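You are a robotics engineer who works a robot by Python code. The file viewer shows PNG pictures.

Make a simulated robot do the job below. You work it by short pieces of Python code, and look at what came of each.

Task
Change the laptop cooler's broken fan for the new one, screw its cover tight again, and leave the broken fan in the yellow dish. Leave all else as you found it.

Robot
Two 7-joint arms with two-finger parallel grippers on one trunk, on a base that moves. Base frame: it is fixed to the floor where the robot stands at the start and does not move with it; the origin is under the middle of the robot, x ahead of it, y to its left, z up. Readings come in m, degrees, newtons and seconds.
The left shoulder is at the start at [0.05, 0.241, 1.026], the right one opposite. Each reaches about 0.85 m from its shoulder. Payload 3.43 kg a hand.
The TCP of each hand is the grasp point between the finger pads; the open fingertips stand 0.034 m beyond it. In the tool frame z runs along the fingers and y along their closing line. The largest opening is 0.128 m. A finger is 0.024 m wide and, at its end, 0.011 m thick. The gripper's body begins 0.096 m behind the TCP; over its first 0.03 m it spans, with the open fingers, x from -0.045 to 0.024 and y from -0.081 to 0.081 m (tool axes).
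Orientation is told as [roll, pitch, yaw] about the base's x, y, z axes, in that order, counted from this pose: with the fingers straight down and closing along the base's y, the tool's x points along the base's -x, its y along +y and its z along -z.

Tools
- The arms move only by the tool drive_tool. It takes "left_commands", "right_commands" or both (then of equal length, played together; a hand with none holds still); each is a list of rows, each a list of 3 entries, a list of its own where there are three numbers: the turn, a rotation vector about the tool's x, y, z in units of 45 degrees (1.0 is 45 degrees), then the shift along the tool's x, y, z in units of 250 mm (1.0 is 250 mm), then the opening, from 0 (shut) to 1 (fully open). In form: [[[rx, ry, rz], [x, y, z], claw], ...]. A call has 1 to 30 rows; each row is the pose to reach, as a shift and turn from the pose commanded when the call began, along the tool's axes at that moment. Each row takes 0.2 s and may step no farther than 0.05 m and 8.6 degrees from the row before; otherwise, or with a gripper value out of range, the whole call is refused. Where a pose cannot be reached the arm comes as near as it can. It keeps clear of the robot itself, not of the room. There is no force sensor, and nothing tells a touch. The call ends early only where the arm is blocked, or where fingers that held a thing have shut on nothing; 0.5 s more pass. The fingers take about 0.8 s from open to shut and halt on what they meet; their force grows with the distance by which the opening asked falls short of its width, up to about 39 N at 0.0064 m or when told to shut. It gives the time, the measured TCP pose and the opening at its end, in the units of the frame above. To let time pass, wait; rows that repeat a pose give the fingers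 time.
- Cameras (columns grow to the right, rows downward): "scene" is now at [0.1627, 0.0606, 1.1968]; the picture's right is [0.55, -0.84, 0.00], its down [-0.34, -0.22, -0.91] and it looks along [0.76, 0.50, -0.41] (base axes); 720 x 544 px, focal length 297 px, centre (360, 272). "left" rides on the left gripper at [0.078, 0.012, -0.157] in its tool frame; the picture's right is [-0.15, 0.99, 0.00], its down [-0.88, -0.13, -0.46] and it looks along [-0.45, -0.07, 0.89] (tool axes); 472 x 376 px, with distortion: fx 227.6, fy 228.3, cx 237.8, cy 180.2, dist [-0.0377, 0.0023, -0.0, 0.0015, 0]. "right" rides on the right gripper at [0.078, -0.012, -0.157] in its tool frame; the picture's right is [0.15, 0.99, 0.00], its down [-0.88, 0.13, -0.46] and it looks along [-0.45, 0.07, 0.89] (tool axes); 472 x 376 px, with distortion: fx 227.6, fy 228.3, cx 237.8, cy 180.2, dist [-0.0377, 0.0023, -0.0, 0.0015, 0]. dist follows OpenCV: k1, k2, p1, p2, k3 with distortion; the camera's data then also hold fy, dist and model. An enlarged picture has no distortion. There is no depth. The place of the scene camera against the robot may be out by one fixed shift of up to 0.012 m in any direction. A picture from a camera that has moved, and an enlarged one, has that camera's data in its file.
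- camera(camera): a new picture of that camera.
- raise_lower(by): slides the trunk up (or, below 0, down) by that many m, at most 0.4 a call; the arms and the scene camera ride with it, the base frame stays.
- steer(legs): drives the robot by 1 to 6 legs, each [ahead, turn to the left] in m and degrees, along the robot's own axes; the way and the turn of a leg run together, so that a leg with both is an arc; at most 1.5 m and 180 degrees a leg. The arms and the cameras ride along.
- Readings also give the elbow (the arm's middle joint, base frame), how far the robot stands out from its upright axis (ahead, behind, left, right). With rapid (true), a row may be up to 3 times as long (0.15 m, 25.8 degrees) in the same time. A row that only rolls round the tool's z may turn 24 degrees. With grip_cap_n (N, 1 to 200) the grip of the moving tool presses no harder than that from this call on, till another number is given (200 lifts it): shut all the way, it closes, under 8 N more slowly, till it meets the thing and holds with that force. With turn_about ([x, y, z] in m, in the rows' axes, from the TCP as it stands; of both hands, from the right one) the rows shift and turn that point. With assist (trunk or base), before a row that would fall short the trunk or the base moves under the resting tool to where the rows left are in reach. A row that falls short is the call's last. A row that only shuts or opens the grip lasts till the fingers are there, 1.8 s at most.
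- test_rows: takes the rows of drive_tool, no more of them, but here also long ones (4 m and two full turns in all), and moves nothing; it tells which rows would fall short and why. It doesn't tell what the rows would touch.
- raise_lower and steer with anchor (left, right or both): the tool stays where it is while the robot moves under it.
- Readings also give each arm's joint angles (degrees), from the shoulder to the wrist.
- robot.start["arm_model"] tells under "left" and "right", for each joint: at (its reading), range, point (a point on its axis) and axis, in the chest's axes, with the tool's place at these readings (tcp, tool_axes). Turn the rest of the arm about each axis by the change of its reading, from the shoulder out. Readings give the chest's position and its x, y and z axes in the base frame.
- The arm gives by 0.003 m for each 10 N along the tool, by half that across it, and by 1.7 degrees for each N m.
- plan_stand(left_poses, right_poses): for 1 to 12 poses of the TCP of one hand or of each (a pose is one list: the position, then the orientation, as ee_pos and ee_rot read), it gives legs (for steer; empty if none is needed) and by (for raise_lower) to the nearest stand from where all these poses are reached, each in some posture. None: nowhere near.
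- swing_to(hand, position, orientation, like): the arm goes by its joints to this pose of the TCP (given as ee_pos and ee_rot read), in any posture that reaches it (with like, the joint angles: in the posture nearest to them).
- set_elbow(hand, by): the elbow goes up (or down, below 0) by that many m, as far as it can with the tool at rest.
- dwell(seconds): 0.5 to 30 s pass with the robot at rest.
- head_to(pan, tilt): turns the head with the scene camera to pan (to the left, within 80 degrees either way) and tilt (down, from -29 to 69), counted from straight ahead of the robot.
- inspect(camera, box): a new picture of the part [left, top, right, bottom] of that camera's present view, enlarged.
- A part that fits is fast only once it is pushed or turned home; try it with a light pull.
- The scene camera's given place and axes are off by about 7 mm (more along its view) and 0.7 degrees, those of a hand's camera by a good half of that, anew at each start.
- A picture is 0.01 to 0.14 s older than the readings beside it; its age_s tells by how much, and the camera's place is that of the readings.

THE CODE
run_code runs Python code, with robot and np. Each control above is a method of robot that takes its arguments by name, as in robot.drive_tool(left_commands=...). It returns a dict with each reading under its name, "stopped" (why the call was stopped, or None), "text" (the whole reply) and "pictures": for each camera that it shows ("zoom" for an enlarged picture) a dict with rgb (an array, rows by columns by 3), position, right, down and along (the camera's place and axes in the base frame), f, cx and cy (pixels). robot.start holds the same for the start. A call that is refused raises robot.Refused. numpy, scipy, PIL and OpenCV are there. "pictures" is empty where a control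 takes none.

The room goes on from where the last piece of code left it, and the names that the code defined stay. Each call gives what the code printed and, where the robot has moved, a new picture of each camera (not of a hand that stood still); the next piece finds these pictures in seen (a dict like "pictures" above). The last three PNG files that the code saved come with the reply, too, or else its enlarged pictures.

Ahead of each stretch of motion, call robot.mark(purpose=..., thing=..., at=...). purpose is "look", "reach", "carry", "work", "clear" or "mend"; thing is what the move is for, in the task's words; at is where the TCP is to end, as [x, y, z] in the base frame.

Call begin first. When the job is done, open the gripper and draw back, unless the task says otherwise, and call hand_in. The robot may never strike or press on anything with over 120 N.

Request:
begin()

```text
The code runs in /workdir/runs/start0.
time: 0.0
left_ee_pos: [0.3594, 0.4856, 1.0214]
left_ee_rot: [-0.1, 0.1, 0.1]
left_opening: 0.1281
left_joint angles: [-1.1, 117.9, 17.2, 90.5, 119.0, -103.8, 8.7]
left_elbow: [0.0738, 0.5116, 1.177]
right_ee_pos: [0.4407, 0.0044, 1.0478]
right_ee_rot: [-0.1, 0.0, -0.1]
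right_opening: 0.1281
right_joint angles: [112.7, 3.9, -72.5, 67.9, 105.5, -115.2, 70.9]
right_elbow: [0.3353, -0.2426, 1.1528]
trunk travel left (down, up): [-0.197, 0.204]
robot x, y, heading: [0.0006, 0.005, 0.2]
stands out: [0.485, 0.28, 0.576, 0.312]
chest position: [0.0003, 0.0, 1.0256]
chest axes: [[1.0, 0.0, 0.0], [0.0, 1.0, 0.0], [0.0, 0.0, 1.0]]
head pan, tilt: [33.2, 24.2]
at 0 s; pictures: scene, right, left
```

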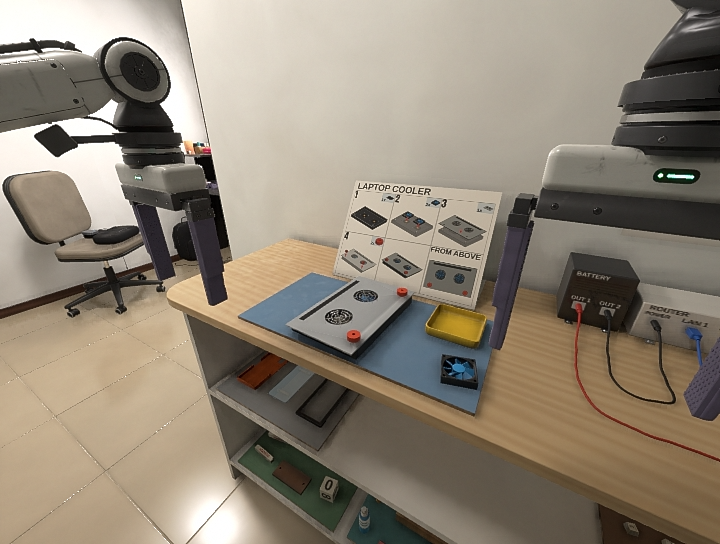

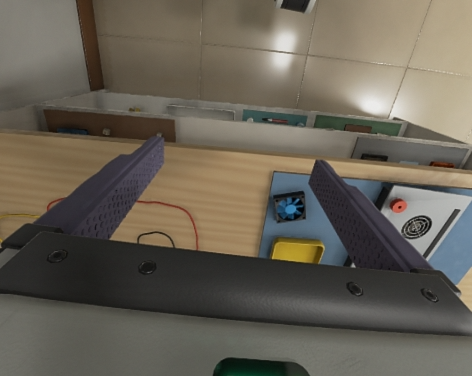

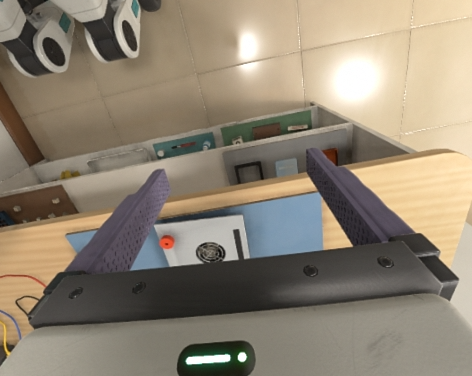

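```python
from PIL import Image
def save(p,name,scale=1):
    im=Image.fromarray(p['rgb'])
    if scale!=1: im=im.resize((int(im.width*scale),int(im.height*scale)),Image.LANCZOS)
    im.save(name)
r=robot.inspect(camera='scene',box=[325,170,515,315]); save(r['pictures']['zoom'],'a.png'); print(r['text'])
r=robot.inspect(camera='scene',box=[275,265,425,375]); save(r['pictures']['zoom'],'b.png')
r=robot.inspect(camera='scene',box=[400,295,520,400]); save(r['pictures']['zoom'],'c.png')
print({k:v for k,v in r['pictures']['zoom'].items() if k!='rgb'})
print(robot.start.keys()); print(robot.start['arm_model'])
```

```text
3.75 times; it has an f, cx and cy of its own
{'position': array([0.1627, 0.0606, 1.1968]), 'right': array([ 0.5478, -0.8366,  0.    ]), 'down': array([-0.3434, -0.2249, -0.9119]), 'along': array([ 0.7629,  0.4995, -0.4105]), 'f': 1537.1, 'cx': -158.1, 'cy': -119.2, 'age_s': 0.048}
dict_keys(['stopped', 'text', 'time', 'left_ee_pos', 'left_ee_rot', 'left_opening', 'left_joint angles', 'left_elbow', 'right_ee_pos', 'right_ee_rot', 'right_opening', 'right_joint angles', 'right_elbow', 'trunk travel left (down, up)', 'robot x, y, heading', 'stands out', 'chest position', 'chest axes', 'head pan, tilt', 'pictures', 'arm_model'])
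{'left': {'at': [-1.06, 117.94, 17.18, 90.47, 118.97, -103.83, 8.69], 'range': [[-66.0, 170.0], [-23.0, 147.0], [-147.0, 147.0], [2.0, 144.0], [-164.0, 164.0], [-115.0, 115.0], [-172.0, 172.0]], 'point': [[0.05, 0.1767, 0.0], [0.05, 0.2411, 0.0], [0.0508, 0.3233, 0.0436], [0.0719, 0.5123, 0.1501], [0.1644, 0.5159, 0.1825], [0.3602, 0.4862, 0.2313], [0.3602, 0.4862, 0.1763]], 'axis': [[0.0, -1.0, 0.0], [0.9998, 0.0, -0.0186], [-0.0087, -0.8835, -0.4684], [0.2797, 0.4476, -0.8494], [-0.9599, 0.1456, -0.2394], [-0.15, -0.9887, -0.0001], [-0.0004, -0.0001, 1.0]], 'slides': [False, False, False, False, False, False, False], 'tcp': [0.3603, 0.4862, -0.0047], 'tool_axes': [[-1.0, -0.0011, -0.0004], [-0.0011, 1.0, 0.0001], [0.0004, 0.0001, -1.0]]}, 'right': {'at': [112.67, 3.94, -72.51, 67.86, 105.52, -115.16, 70.94], 'range': [[-66.0, 170.0], [-23.0, 147.0], [-147.0, 147.0], [2.0, 144.0], [-164.0, 164.0], [-115.0, 115.0], [-172.0, 172.0]], 'point': [[0.05, -0.1768, 0.0], [0.05, -0.2412, 0.0], [0.1356, -0.2475, 0.0358], [0.3343, -0.2434, 0.1253], [0.3801, -0.1698, 0.1709], [0.4404, 0.0047, 0.2577], [0.4404, 0.0047, 0.2027]], 'axis': [[0.0, -1.0, 0.0], [0.3855, 0.0, -0.9227], [0.9205, -0.0688, 0.3846], [-0.3867, -0.2999, 0.8721], [0.2956, 0.8554, 0.4252], [0.9452, -0.3266, -0.0001], [0.0, 0.0, -1.0]], 'slides': [False, False, False, False, False, False, False], 'tcp': [0.4404, 0.0048, 0.0217], 'tool_axes': [[-1.0, 0.0, 0.0], [0.0, 1.0, 0.0], [0.0, 0.0, -1.0]]}}
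at 0 s; pictures: a.png, b.png, c.png
```

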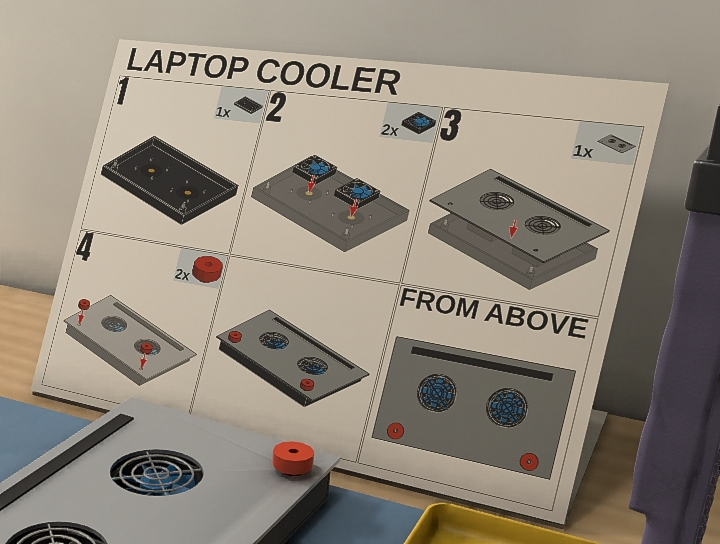

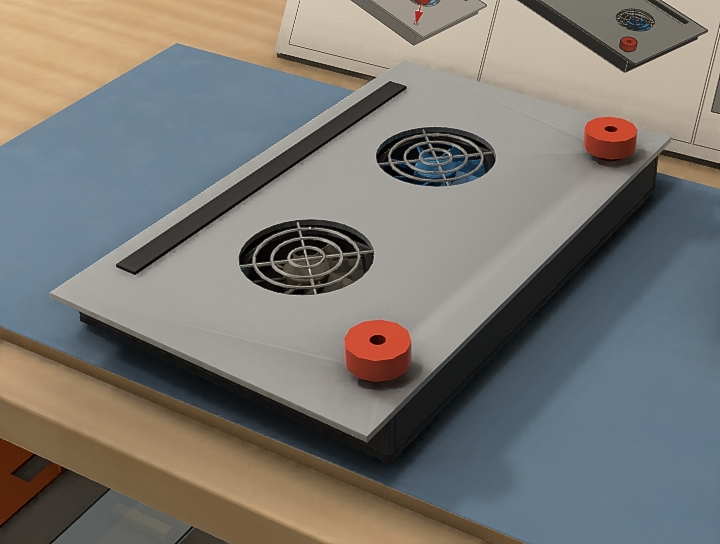

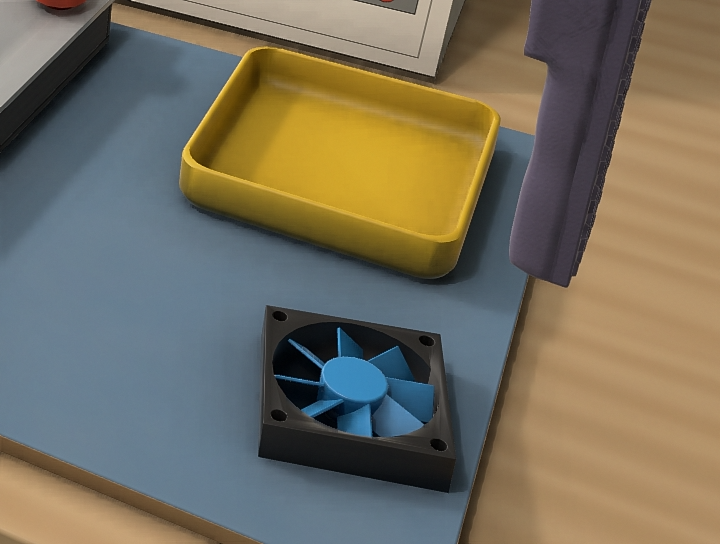

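```python
r=robot.inspect(camera='scene',box=[345,185,440,245]); save(r['pictures']['zoom'],'a.png',1.6); print(r['text'])
r=robot.inspect(camera='scene',box=[420,195,505,255]); save(r['pictures']['zoom'],'b.png',1.6)
r=robot.inspect(camera='scene',box=[335,228,430,290]); save(r['pictures']['zoom'],'c.png',1.6)
```

```text
7.58 times; it has an f, cx and cy of its own
at 0 s; pictures: a.png, b.png, c.png
```

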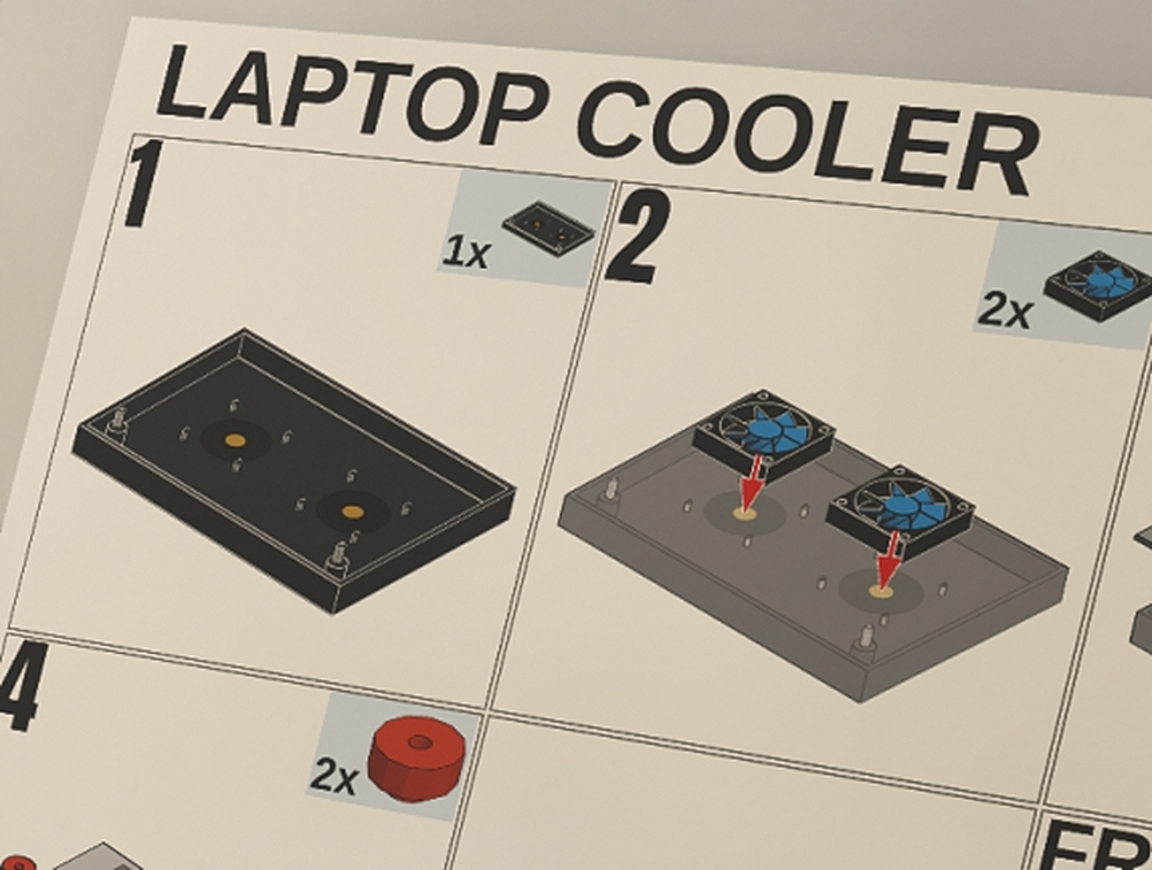

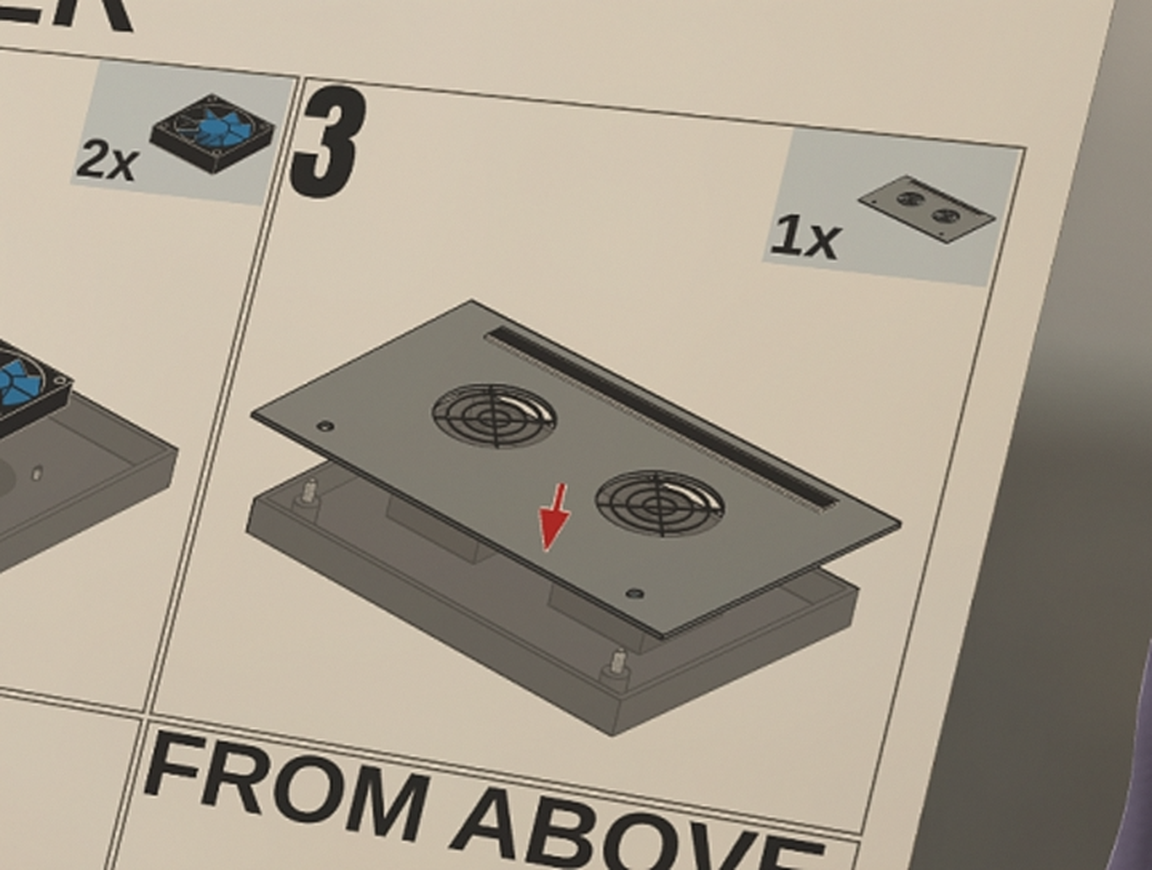

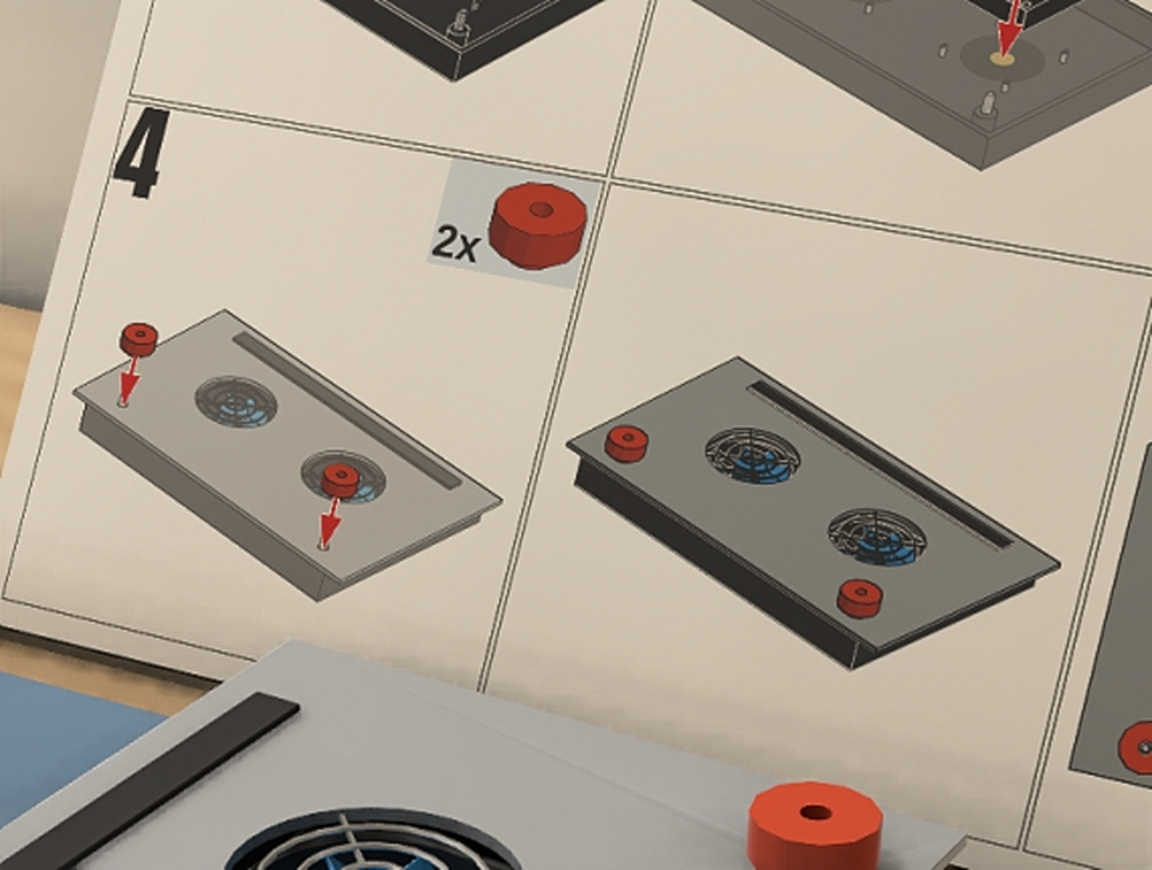

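```python
Z={}
def zoom(cam,box,name,scale=1):
    r=robot.inspect(camera=cam,box=box); p=r['pictures']['zoom']; Z[name]=p; save(p,name+'.png',scale); p['scale']=scale
    return p
def ray(p,u,v):
    s=p.get('scale',1)
    u=(u+0.5)/s-0.5; v=(v+0.5)/s-0.5
    d=np.array(p['along'])+np.array(p['right'])*(u-p['cx'])/p['f']+np.array(p['down'])*(v-p['cy'])/p.get('fy',p['f'])
    return np.array(p['position']),d/np.linalg.norm(d)
def tri(*rays):
    A=np.zeros((3,3));b=np.zeros(3)
    for o,d in rays:
        M=np.eye(3)-np.outer(d,d);A+=M;b+=M@o
    x=np.linalg.solve(A,b)
    return x,[float(np.linalg.norm(np.cross(x-o,d))) for o,d in rays]
def onz(p,u,v,z):
    o,d=ray(p,u,v); return o+d*(z-o[2])/d[2]
def proj(p,X):
    s=p.get('scale',1)
    d=np.array(X)-p['position']; zz=d@p['along']
    u=p['cx']+p['f']*(d@p['right'])/zz; v=p['cy']+p.get('fy',p['f'])*(d@p['down'])/zz
    return np.array([(u+0.5)*s-0.5,(v+0.5)*s-0.5]).T
np.set_printoptions(precision=4,suppress=True)
p=zoom('right',[255,160,472,300],'r0',2); print({k:v for k,v in p.items() if k!='rgb'},p['rgb'].shape)
p=zoom('left',[140,185,280,285],'l0',2); print({k:v for k,v in p.items() if k!='rgb'},p['rgb'].shape)
p=zoom('scene',[225,240,515,430],'s0',2); print({k:v for k,v in p.items() if k!='rgb'},p['rgb'].shape)
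```

```text
{'position': array([ 0.3624, -0.0069,  1.2027]), 'right': array([-0.1468,  0.9891,  0.0004]), 'down': array([0.8807, 0.1305, 0.4555]), 'along': array([ 0.4505,  0.0673, -0.8902]), 'f': 471.1, 'cx': -35.7, 'cy': 79.9, 'age_s': 0.035, 'scale': 2} (376, 472, 3)
{'position': array([0.2818, 0.4975, 1.1783]), 'right': array([ 0.1464,  0.9892, -0.0011]), 'down': array([ 0.8801, -0.1298,  0.4567]), 'along': array([ 0.4516, -0.0678, -0.8896]), 'f': 756.3, 'cx': 330.8, 'cy': 3.6, 'age_s': 0.04, 'scale': 2} (376, 472, 3)
{'position': array([0.1627, 0.0606, 1.1968]), 'right': array([ 0.5478, -0.8366,  0.    ]), 'down': array([-0.3434, -0.2249, -0.9119]), 'along': array([ 0.7629,  0.4995, -0.4105]), 'f': 736.6, 'cx': 335.2, 'cy': 115.6, 'age_s': 0.048, 'scale': 2} (544, 720, 3)
at 0 s; pictures: r0.png, l0.png, s0.png
```

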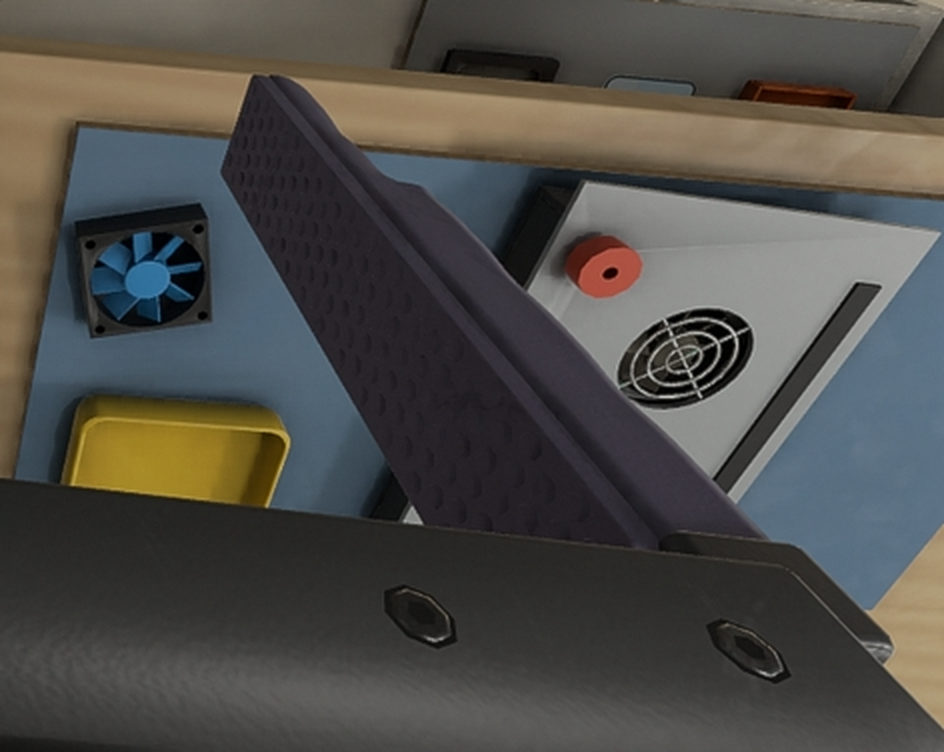

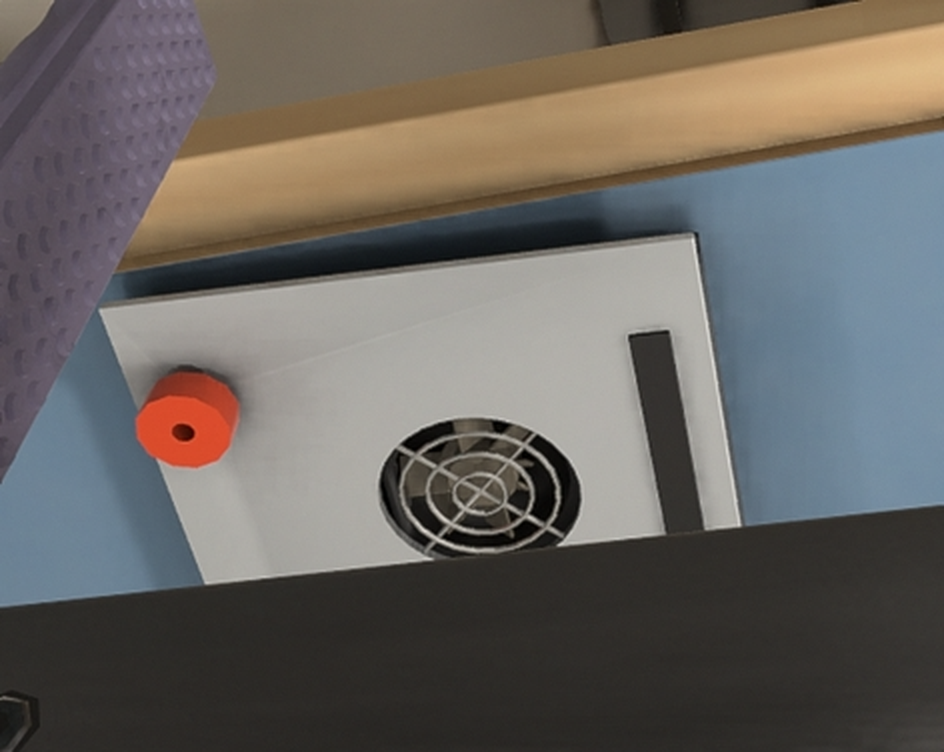

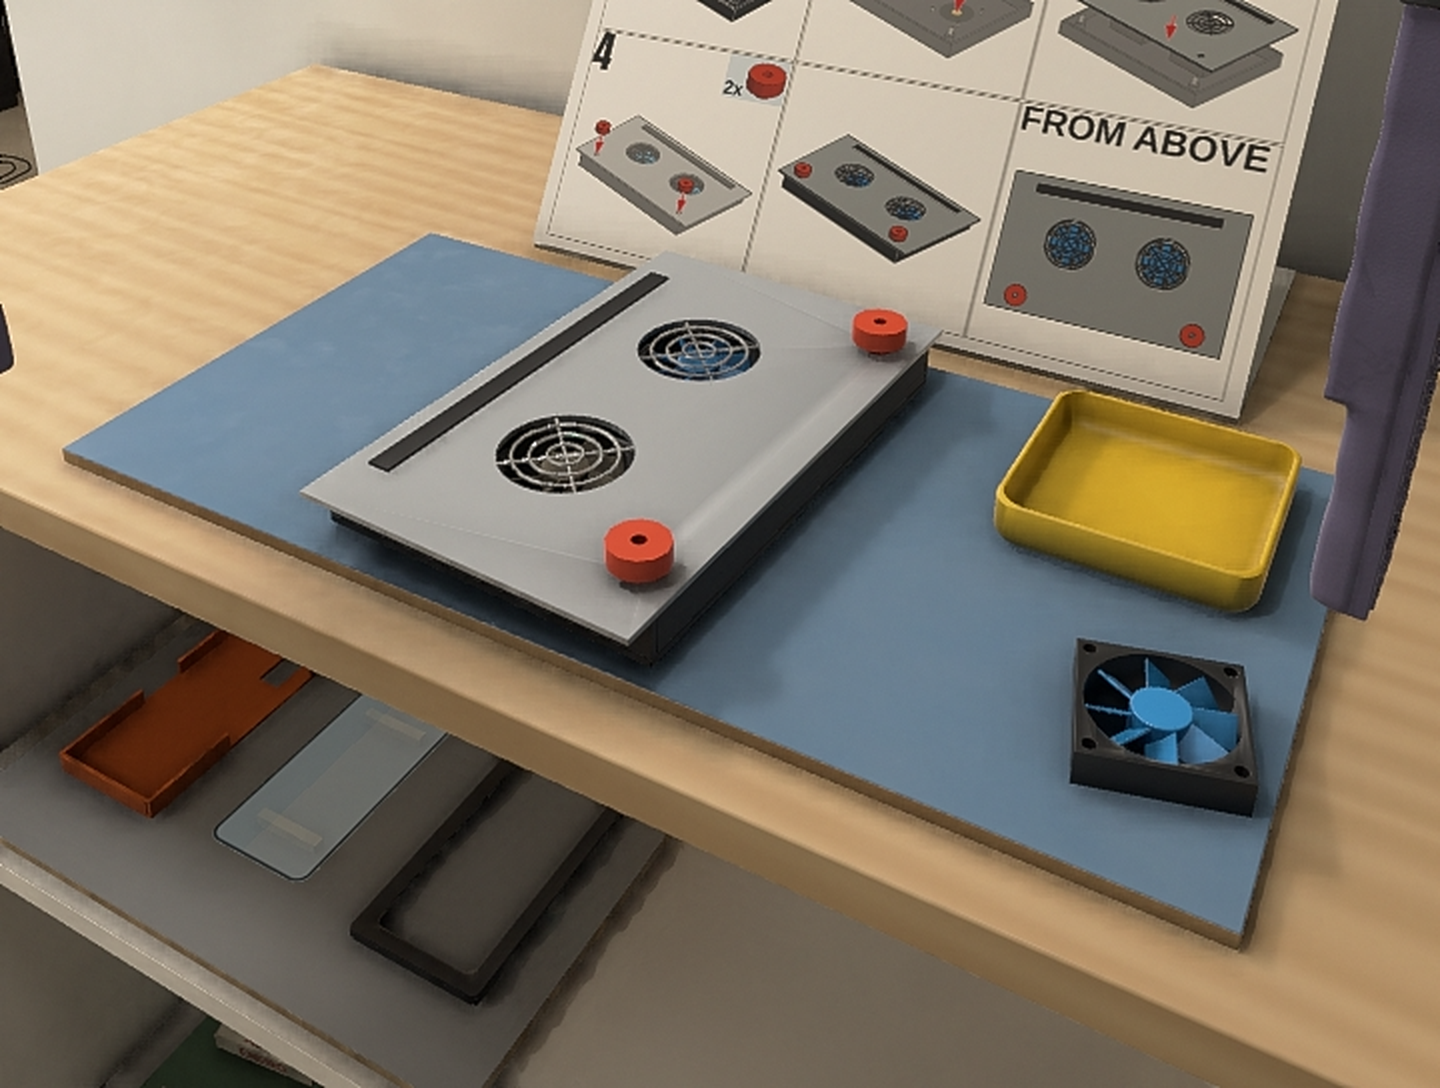

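```python
r0,l0,s0=Z['r0'],Z['l0'],Z['s0']
def T(*a):
    x,e=tri(*[ray(p,u,v) for p,u,v in a]); return x,np.round(e,4)
print('nutA',T((r0,610.5,273),(l0,183,432),(s0,639,540)), T((r0,610.5,273),(l0,183,432)))
print('c near right',T((r0,582,182),(l0,100,309),(s0,629,640)),T((r0,582,182),(l0,100,309)))
print('c near left',T((r0,940,233),(l0,695,236),(s0,301,491)),T((r0,940,233),(l0,695,236)))
print('grille',T((r0,685,359),(l0,480,491),(s0,566,454)),T((r0,685,359),(l0,480,491)))
print('fan hub',T((r0,147,279),(s0,1161,709)))
print('fan holes',T((r0,90,244),(s0,1241,771)),T((r0,198,228),(s0,1088,743)),T((r0,202,315),(s0,1089,648)),T((r0,100,329),(s0,1231,672)))
print('mat corner',T((r0,77,127),(s0,1240,936)))
```

```text
nutA (array([0.5492, 0.3246, 0.8588]), array([0.0022, 0.0049, 0.0037])) (array([0.5506, 0.3232, 0.8597]), array([0.0032, 0.0032]))
c near right (array([0.5158, 0.3059, 0.8424]), array([0.0028, 0.0057, 0.004 ])) (array([0.5174, 0.3044, 0.8433]), array([0.0039, 0.0039]))
c near left (array([0.5142, 0.4718, 0.8459]), array([0.002 , 0.0046, 0.0039])) (array([0.5159, 0.4705, 0.8464]), array([0.0029, 0.0029]))
grille (array([0.5973, 0.3965, 0.8451]), array([0.0022, 0.0036, 0.0031])) (array([0.5987, 0.3953, 0.8453]), array([0.0025, 0.0025]))
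fan hub (array([0.605 , 0.1379, 0.8212]), array([0.0017, 0.0017]))
fan holes (array([0.589 , 0.106 , 0.8219]), array([0.0018, 0.0018])) (array([0.5724, 0.154 , 0.8227]), array([0.0017, 0.0017])) (array([0.6213, 0.1701, 0.8224]), array([0.0018, 0.0018])) (array([0.6363, 0.1215, 0.8232]), array([0.0017, 0.0017]))
mat corner (array([0.5375, 0.0908, 0.8041]), array([0.0019, 0.0019]))
at 0 s; pictures: none, as the robot has not moved
```

```python
for n,(u,v),z in [('cNR',(629,640),.843),('cNL',(301,491),.843),('cFL',(665,251),.843),('cFR',(942,329),.843),('nutA',(639,540),.859),('nutB',(880,321),.859),('gr1',(566,454),.843),('gr2',(699,349),.843),
 ('strip',(368,461),.845),('strip',(387,469),.845),('strip',(650,272),.845),('strip',(669,277),.845),
 ('mat NR',(1240,936),.805),('mat NL',(64,449),.805),('mat FL',(431,234),.805),('mat F',(1000,385),.805),('mat F',(1320,473),.805),('base NR',(653,665),.805),('base NL',(334,524),.805),('base FR',(927,385),.805),
 ('dish',(1000,495),.828),('dish',(1255,580),.828),('dish',(1300,450),.828),('dish',(1062,390),.828),('card',(535,245),.8),('card',(1241,420),.8),('table FL',(315,66),.8),('table edge',(0,495),.8),('table edge',(1400,1085),.8),('table left',(0,190),.8)]:
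    print(n,onz(s0,u,v,z))
p=zoom('scene',[335,320,375,360],'s1',1.5)
p=zoom('scene',[385,280,420,310],'s2',1.5)
p=zoom('scene',[280,305,330,345],'s3',1.5)
```

```text
cNR [0.5106 0.3065 0.843 ]
cNL [0.5127 0.4757 0.843 ]
cFL [0.796  0.4793 0.843 ]
cFR [0.7948 0.3092 0.843 ]
nutA [0.5442 0.3249 0.859 ]
nutB [0.7573 0.3269 0.859 ]
gr1 [0.5965 0.3996 0.843 ]
gr2 [0.709  0.4016 0.843 ]
strip [0.5428 0.4659 0.845 ]
strip [0.5427 0.4548 0.845 ]
strip [0.7652 0.4688 0.845 ]
strip [0.7657 0.4566 0.845 ]
mat NR [0.5378 0.0924 0.805 ]
mat NL [0.5125 0.6436 0.805 ]
mat FL [0.803  0.6649 0.805 ]
mat F [0.8213 0.2848 0.805 ]
mat F [0.8261 0.1264 0.805 ]
base NR [0.541  0.3166 0.805 ]
base NL [0.54   0.4887 0.805 ]
base FR [0.8003 0.3169 0.805 ]
dish [0.6925 0.2358 0.828 ]
dish [0.6922 0.1281 0.828 ]
dish [0.8021 0.1342 0.828 ]
dish [0.7947 0.2443 0.828 ]
card [0.8348 0.6051 0.8   ]
card [0.8636 0.1713 0.8   ]
table FL [1.025  0.9973 0.8   ]
table edge [0.4755 0.642  0.8   ]
table edge [0.5157 0.0417 0.8   ]
table left [0.7023 0.9754 0.8   ]
at 0 s; pictures: s1.png, s2.png, s3.png
```

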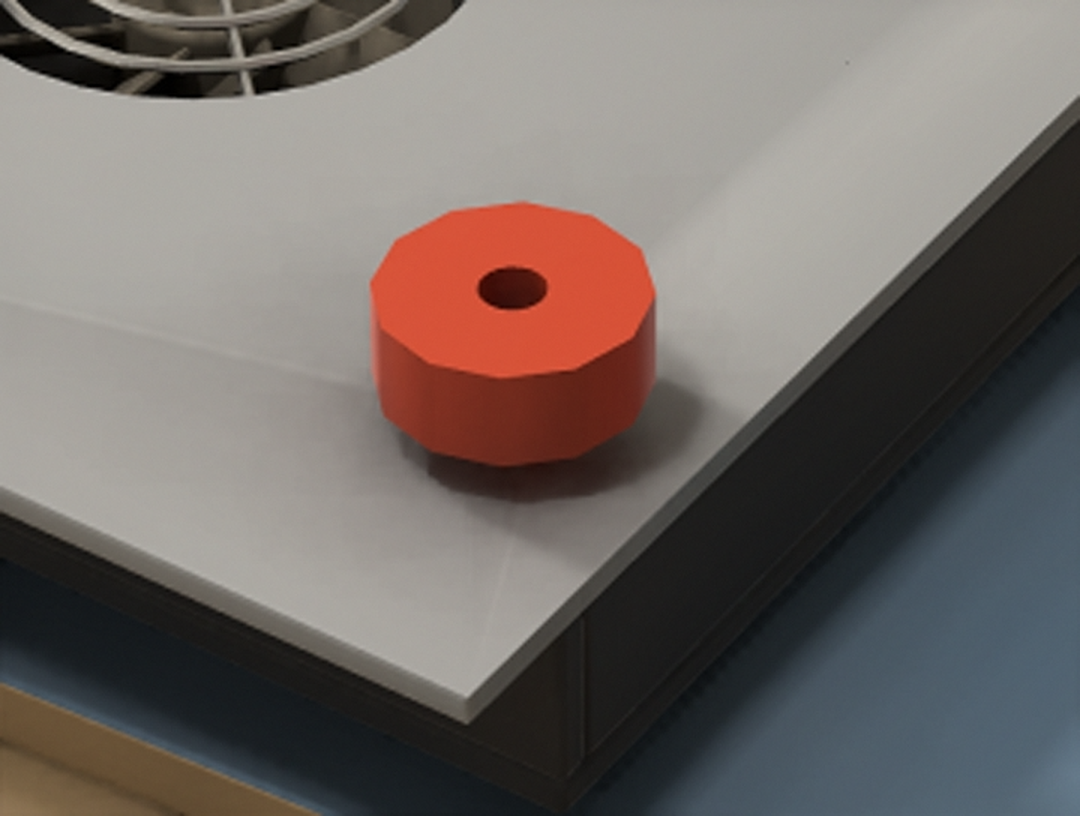

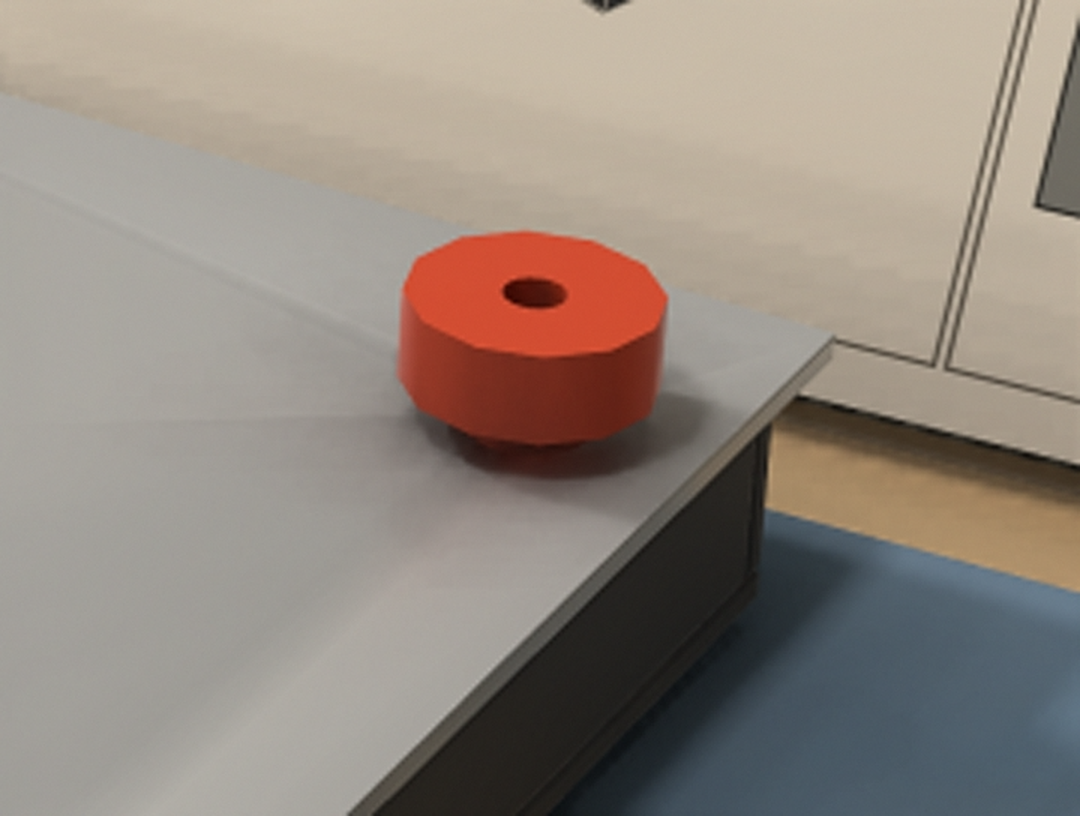

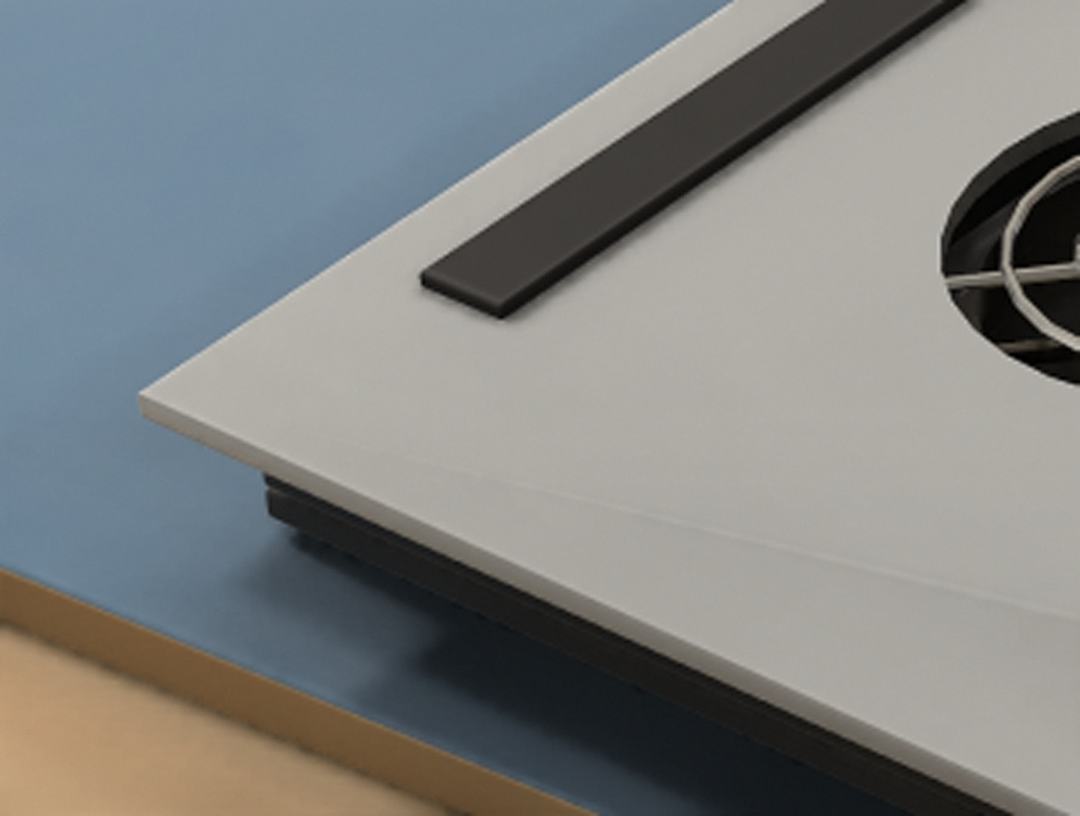

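```python
from scipy.spatial.transform import Rotation as Rot
from scipy.optimize import least_squares
R0=np.diag([-1.,1,-1])
def rpy2R(r): return Rot.from_euler('xyz',r,degrees=True).as_matrix()@R0
def R2rpy(R): return Rot.from_matrix(R@R0.T).as_euler('xyz',degrees=True)
def Rz(a): return Rot.from_euler('z',a,degrees=True).as_matrix()
AM=robot.start['arm_model']
def fk(h,q,full=False):
    m=AM[h]; R=np.eye(3); t=np.zeros(3); pts=[]
    for i in range(7):
        a=np.array(m['axis'][i]); a=a/np.linalg.norm(a); p=np.array(m['point'][i])
        pts.append(R@p+t)
        Ri=Rot.from_rotvec(a*np.radians(q[i]-m['at'][i])).as_matrix()
        t=t+R@(p-Ri@p); R=R@Ri
    P=R@np.array(m['tcp'])+t; RR=R@np.array(m['tool_axes']).T
    return (P,RR,pts) if full else (P,RR)
p=zoom('left',[0,0,200,160],'lb',2)
p=zoom('right',[200,0,400,160],'rb',2)
RL1=np.array([[0,1,0],[0,0,1],[1,0,0]]).T.astype(float); RL2=np.array([[0,-1,0],[0,0,-1],[1,0,0]]).T.astype(float)
print(R2rpy(RL1),R2rpy(RL2))
rp=[[.548,.324,.88,0,0,0],[.76,.326,.88,0,0,0],[.76,.326,.93,0,0,0],[.597,.398,.85,0,0,0],[.605,.138,.845,0,0,19],[.745,.185,.85,0,0,0]]
for RL in (RL1,RL2):
    o=list(R2rpy(RL))
    lp=[[.497,.39,.842]+o,[.46,.39,.842]+o,[.497,.56,.88]+o]
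    r=robot.plan_stand(left_poses=lp,right_poses=rp); print(r['text'])
```

```text
[ 90.   0. -90.] [-90.   0.  90.]
legs: [[0.0, 45.0], [0.2121, 0.0], [0.0, 15.0]]
by: 0.0
legs: [[0.0, 45.0], [0.2121, 0.0], [0.0, 15.0]]
by: 0.0
at 0 s; pictures: scene, lb.png, rb.png
```

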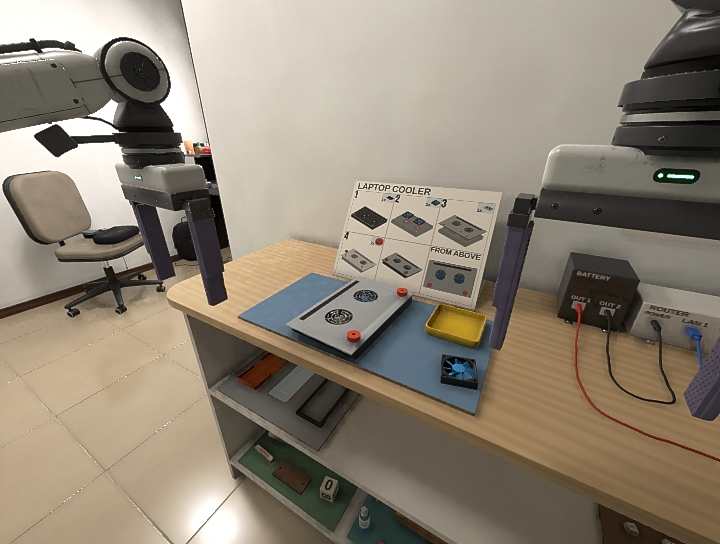

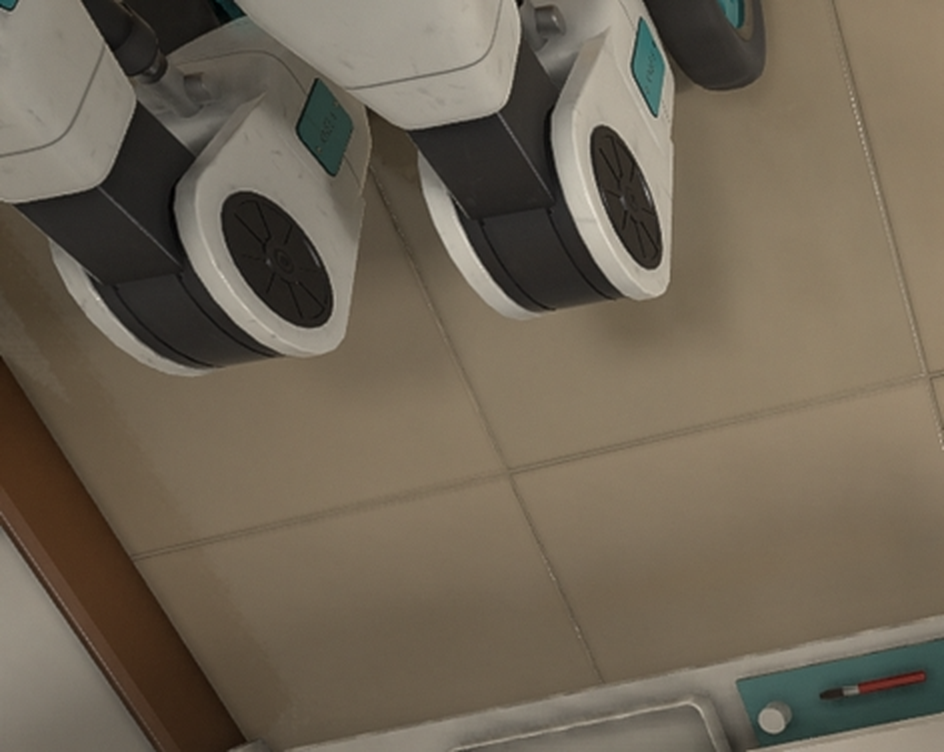

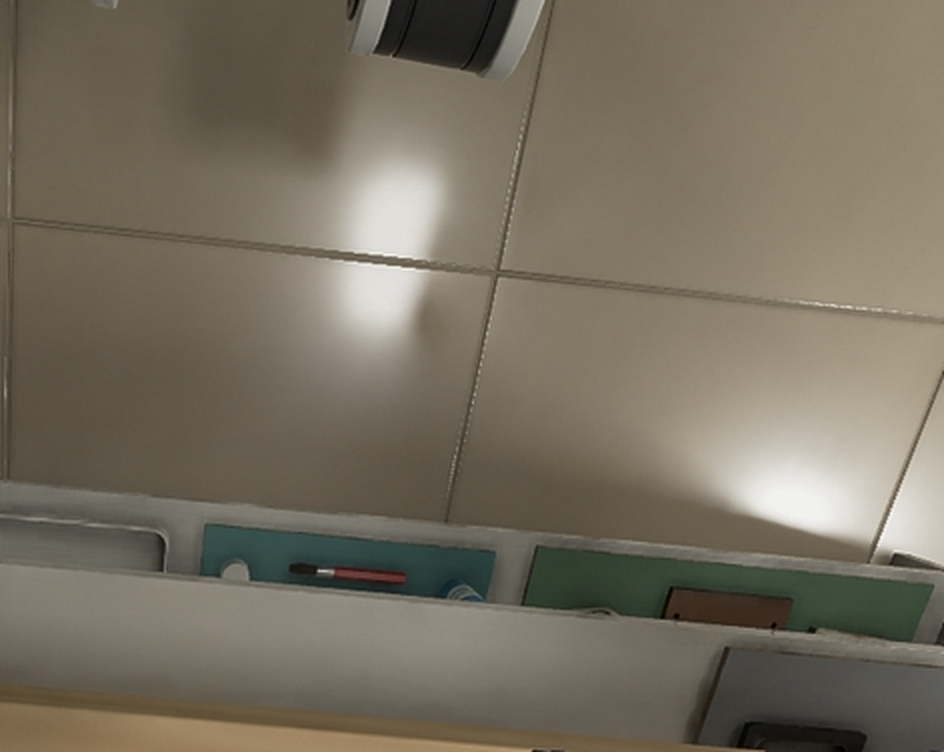

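```python
print('knee',T((Z['lb'],655,297),(Z['rb'],500,78)),T((Z['lb'],512,318),(Z['rb'],355,54)))
print('shelf',T((Z['lb'],737,680),(Z['rb'],204,524)))
def rod(a,t):
    K=np.array([[0,-a[2],a[1]],[a[2],0,-a[0]],[-a[1],a[0],0]]); return np.eye(3)+np.sin(t)*K+(1-np.cos(t))*K@K
MM={h:dict(ax=[np.array(a)/np.linalg.norm(a) for a in AM[h]['axis']],pt=np.array(AM[h]['point']),at=np.array(AM[h]['at']),rg=np.array(AM[h]['range']),tcp=np.array(AM[h]['tcp']),TA=np.array(AM[h]['tool_axes']).T) for h in AM}
def fk(h,q):
    m=MM[h]; R=np.eye(3); t=np.zeros(3); pts=[];axs=[]
    for i in range(7):
        p=m['pt'][i]; pts.append(R@p+t); axs.append(R@m['ax'][i])
        Ri=rod(m['ax'][i],np.radians(q[i]-m['at'][i])); t=t+R@(p-Ri@p); R=R@Ri
    return R@m['tcp']+t,R@m['TA'],np.array(pts),np.array(axs)
def ik(h,P,R,q0,free_roll=False,it=60):
    m=MM[h]; q=np.array(q0,float); mid=m['rg'].mean(1); half=(m['rg'][:,1]-m['rg'][:,0])/2
    for k in range(it):
        p,Rc,pts,axs=fk(h,q)
        e=np.r_[P-p,0.3*Rot.from_matrix(R@Rc.T).as_rotvec()]
        J=np.r_[np.cross(axs,p-pts).T,0.3*axs.T]
        Ji=J.T@np.linalg.inv(J@J.T+1e-4*np.eye(6))
        x=(q-mid)/half
        if free_roll: x[6]=0
        g=-x**5*(0.5 if k<it-8 else 0)
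        dq=Ji@e+(np.eye(7)-Ji@J)@g
        dq*=min(1,0.3/max(1e-9,np.abs(dq).max()))
        q=q+np.degrees(dq)
        qq=np.clip(q,m['rg'][:,0],m['rg'][:,1])
        if free_roll: qq[6]=q[6]
        q=qq
    return q,np.linalg.norm(e),pts
def evalstand(x,y,hd,dz):
    C=np.array([x,y,1.0256+dz]); Rc=Rz(hd); print('--- stand',x,y,hd,dz)
    for p in rp:
        q,e,pts=ik('right',Rc.T@(np.array(p[:3])-C),Rc.T@rpy2R(p[3:]),MM['right']['at'],True); print('R',p[:3],np.round(q),round(e,4))
    for RL in (RL1,RL2):
      for p in [[.497,.39,.842],[.46,.39,.842],[.497,.56,.88]]:
        q,e,pts=ik('left',Rc.T@(np.array(p[:3])-C),Rc.T@RL,[-10,50,0,110,60,-30,0],True); print('L',p,np.round(q),round(e,4),'elb',pts[3].round(2),'wr',pts[5].round(2))
for s in [(.15,.15,60,0.1),(.2,.1,45,0.1),(.2,.15,37,.12),(.2,.15,60,.12)]: evalstand(*s)
```

```text
knee (array([0.2034, 0.1798, 0.383 ]), array([0.0095, 0.0095])) (array([0.205 , 0.0819, 0.397 ]), array([0.0067, 0.0067]))
shelf (array([0.5477, 0.0453, 0.1451]), array([0.0086, 0.0086]))
--- stand 0.15 0.15 60 0.1
R [0.548, 0.324, 0.88] [ 89.  66. -91. 129.  89. -89. 123.] 0.0
R [0.76, 0.326, 0.88] [ 85.  71. -85.  92.  88. -90.  81.] 0.0
R [0.76, 0.326, 0.93] [ 96.  71. -90.  91.  92. -95.  81.] 0.0
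R [0.597, 0.398, 0.85] [ 85.  56. -91. 108.  86. -86. 112.] 0.0
R [0.605, 0.138, 0.845] [ 43. 114. -65. 142.  86. -64.  74.] 0.0
R [0.745, 0.185, 0.85] [ 49.  98. -61. 111.  91. -78.  74.] 0.0
L [0.497, 0.39, 0.842] [ 13.  13. -63. 102. -17.  -7. -56.] 0.0 elb [ 0.13  0.29 -0.3 ] wr [ 0.26  0.02 -0.28]
L [0.46, 0.39, 0.842] [  9.  18. -62. 108. -16.  -7. -58.] 0.0 elb [ 0.11  0.32 -0.29] wr [ 0.24  0.06 -0.28]
L [0.497, 0.56, 0.88] [ 39.  25. -67.  91.   4.   3. -48.] 0.0 elb [ 0.24  0.35 -0.22] wr [ 0.41  0.11 -0.25]
L [0.497, 0.39, 0.842] [  4.   7. -53. 102.  43. -10.  56.] 0.0 elb [ 0.09  0.27 -0.31] wr [ 0.26  0.02 -0.28]
L [0.46, 0.39, 0.842] [ -0.  13. -51. 108.  49. -11.  49.] 0.0 elb [ 0.06  0.29 -0.31] wr [ 0.24  0.06 -0.28]
L [0.497, 0.56, 0.88] [ 22.  13. -41.  91.  89. -22.  27.] 0.0 elb [ 0.18  0.3  -0.28] wr [ 0.41  0.11 -0.25]
--- stand 0.2 0.1 45 0.1
R [0.548, 0.324, 0.88] [ 95.  30. -97. 109.  92. -84. 124.] 0.0
R [0.76, 0.326, 0.88] [ 90.  37. -92.  76.  91. -88.  84.] 0.0
R [0.76, 0.326, 0.93] [ 97.  36. -94.  75.  96. -91.  84.] 0.0
R [0.597, 0.398, 0.85] [ 88.  21. -95.  86.  89. -85. 110.] 0.0
R [0.605, 0.138, 0.845] [ 78.  70. -88. 136.  81. -87.  92.] 0.0
R [0.745, 0.185, 0.85] [ 83.  63. -88. 104.  86. -86.  86.] 0.0
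L [0.497, 0.39, 0.842] [ -5.  28. -41. 117. -18.  -3. -55.] 0.0 elb [ 0.04  0.38 -0.28] wr [ 0.25  0.16 -0.28]
L [0.46, 0.39, 0.842] [-13.  32. -37. 121. -16.  -0. -58.] 0.0 elb [ 0.01  0.4  -0.27] wr [ 0.22  0.19 -0.28]
L [0.497, 0.56, 0.88] [ 18.  48. -45. 105.   7.   8. -50.] 0.0 elb [ 0.13  0.46 -0.2 ] wr [ 0.37  0.28 -0.25]
L [0.497, 0.39, 0.842] [-10.  23. -34. 117.  60.  -7.  42.] 0.0 elb [ 0.01  0.35 -0.29] wr [ 0.25  0.16 -0.28]
L [0.46, 0.39, 0.842] [-13.  32. -36. 121.  76.  -1.  30.] 0.0 elb [ 0.    0.39 -0.27] wr [ 0.22  0.19 -0.28]
L [0.497, 0.56, 0.88] [  1.  19.  -8. 105.  90. -35.  23.] 0.0 elb [ 0.08  0.34 -0.29] wr [ 0.37  0.28 -0.25]
--- stand 0.2 0.15 37 0.12
R [0.548, 0.324, 0.88] [ 92.  27. -98. 112.  89. -83. 122.] 0.0
R [0.76, 0.326, 0.88] [ 88.  32. -92.  76.  89. -87.  81.] 0.0
R [0.76, 0.326, 0.93] [ 95.  32. -94.  76.  94. -90.  81.] 0.0
R [0.597, 0.398, 0.85] [ 86.  18. -95.  88.  86. -83. 108.] 0.0
R [0.605, 0.138, 0.845] [ 74.  68. -88. 134.  77. -85.  85.] 0.0
R [0.745, 0.185, 0.85] [ 80.  58. -88. 102.  84. -85.  81.] 0.0
L [0.497, 0.39, 0.842] [-23.  19. -32. 118. -28.   1. -59.] 0.0 elb [-0.05  0.33 -0.28] wr [ 0.19  0.15 -0.3 ]
L [0.46, 0.39, 0.842] [-30.  22. -29. 122. -22.   5. -66.] 0.0 elb [-0.08  0.35 -0.26] wr [ 0.16  0.18 -0.3 ]
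L [0.497, 0.56, 0.88] [ -6.  44. -25. 114.  -2.   4. -53.] 0.0 elb [ 0.04  0.45 -0.23] wr [ 0.3   0.29 -0.27]
L [0.497, 0.39, 0.842] [-21.  21. -34. 118.  67.   2.  27.] 0.0 elb [-0.04  0.34 -0.28] wr [ 0.19  0.15 -0.3 ]
L [0.46, 0.39, 0.842] [-13.  40. -51. 122.  85.  23.  20.] 0.0 elb [ 0.01  0.43 -0.24] wr [ 0.16  0.18 -0.3 ]
L [0.497, 0.56, 0.88] [-14.  19.  -4. 114.  92. -27.  18.] 0.0 elb [ 0.    0.34 -0.29] wr [ 0.3   0.29 -0.27]
--- stand 0.2 0.15 60 0.12
R [0.548, 0.324, 0.88] [ 87.  59. -94. 134.  85. -86. 134.] 0.0
R [0.76, 0.326, 0.88] [ 80.  72. -84. 102.  87. -88.  90.] 0.0
R [0.76, 0.326, 0.93] [ 91.  72. -88. 102.  91. -93.  90.] 0.0
R [0.597, 0.398, 0.85] [ 83.  52. -92. 113.  83. -84. 122.] 0.0
R [0.605, 0.138, 0.845] [ 37. 112. -66. 144.  74. -62.  88.] 0.0608
R [0.745, 0.185, 0.85] [ 45. 100. -62. 121.  87. -73.  83.] 0.0
L [0.497, 0.39, 0.842] [  6.  19. -60. 106. -16.  -3. -60.] 0.0 elb [ 0.09  0.33 -0.3 ] wr [ 0.24  0.07 -0.3 ]
L [0.46, 0.39, 0.842] [  1.  25. -58. 112. -15.  -1. -61.] 0.0 elb [ 0.07  0.36 -0.29] wr [ 0.22  0.1  -0.3 ]
L [0.497, 0.56, 0.88] [ 33.  32. -65.  96.   2.   7. -49.] 0.0 elb [ 0.21  0.39 -0.22] wr [ 0.39  0.15 -0.27]
L [0.497, 0.39, 0.842] [  1.  16. -54. 106.  63.  -6.  37.] 0.0 elb [ 0.06  0.31 -0.3 ] wr [ 0.24  0.07 -0.3 ]
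L [0.46, 0.39, 0.842] [ -1.  24. -55. 112.  75.  -3.  27.] 0.0 elb [ 0.05  0.35 -0.29] wr [ 0.22  0.1  -0.3 ]
L [0.497, 0.56, 0.88] [ 12.  14. -31.  96.  92. -29.  19.] 0.0 elb [ 0.13  0.31 -0.29] wr [ 0.39  0.15 -0.27]
at 0 s; pictures: none, as the robot has not moved
```

```python
from PIL import ImageDraw
def sheet(items,name,cols=3,w=472,h=376):
    rows=(len(items)+cols-1)//cols
    im=Image.new('RGB',(cols*w,rows*h))
    for i,p in enumerate(items):
        im.paste(Image.fromarray(p['rgb']).resize((w,h),Image.LANCZOS),((i%cols)*w,(i//cols)*h))
    im.save(name)
p=zoom('right',[120,120,199,183],'rf_a0',2)
p=zoom('right',[285,145,364,208],'rf_b0',2)
p=zoom('right',[20,100,452,340],'rf_all0',2.5)
```

```text
at 0 s; pictures: rf_a0.png, rf_b0.png, rf_all0.png
```

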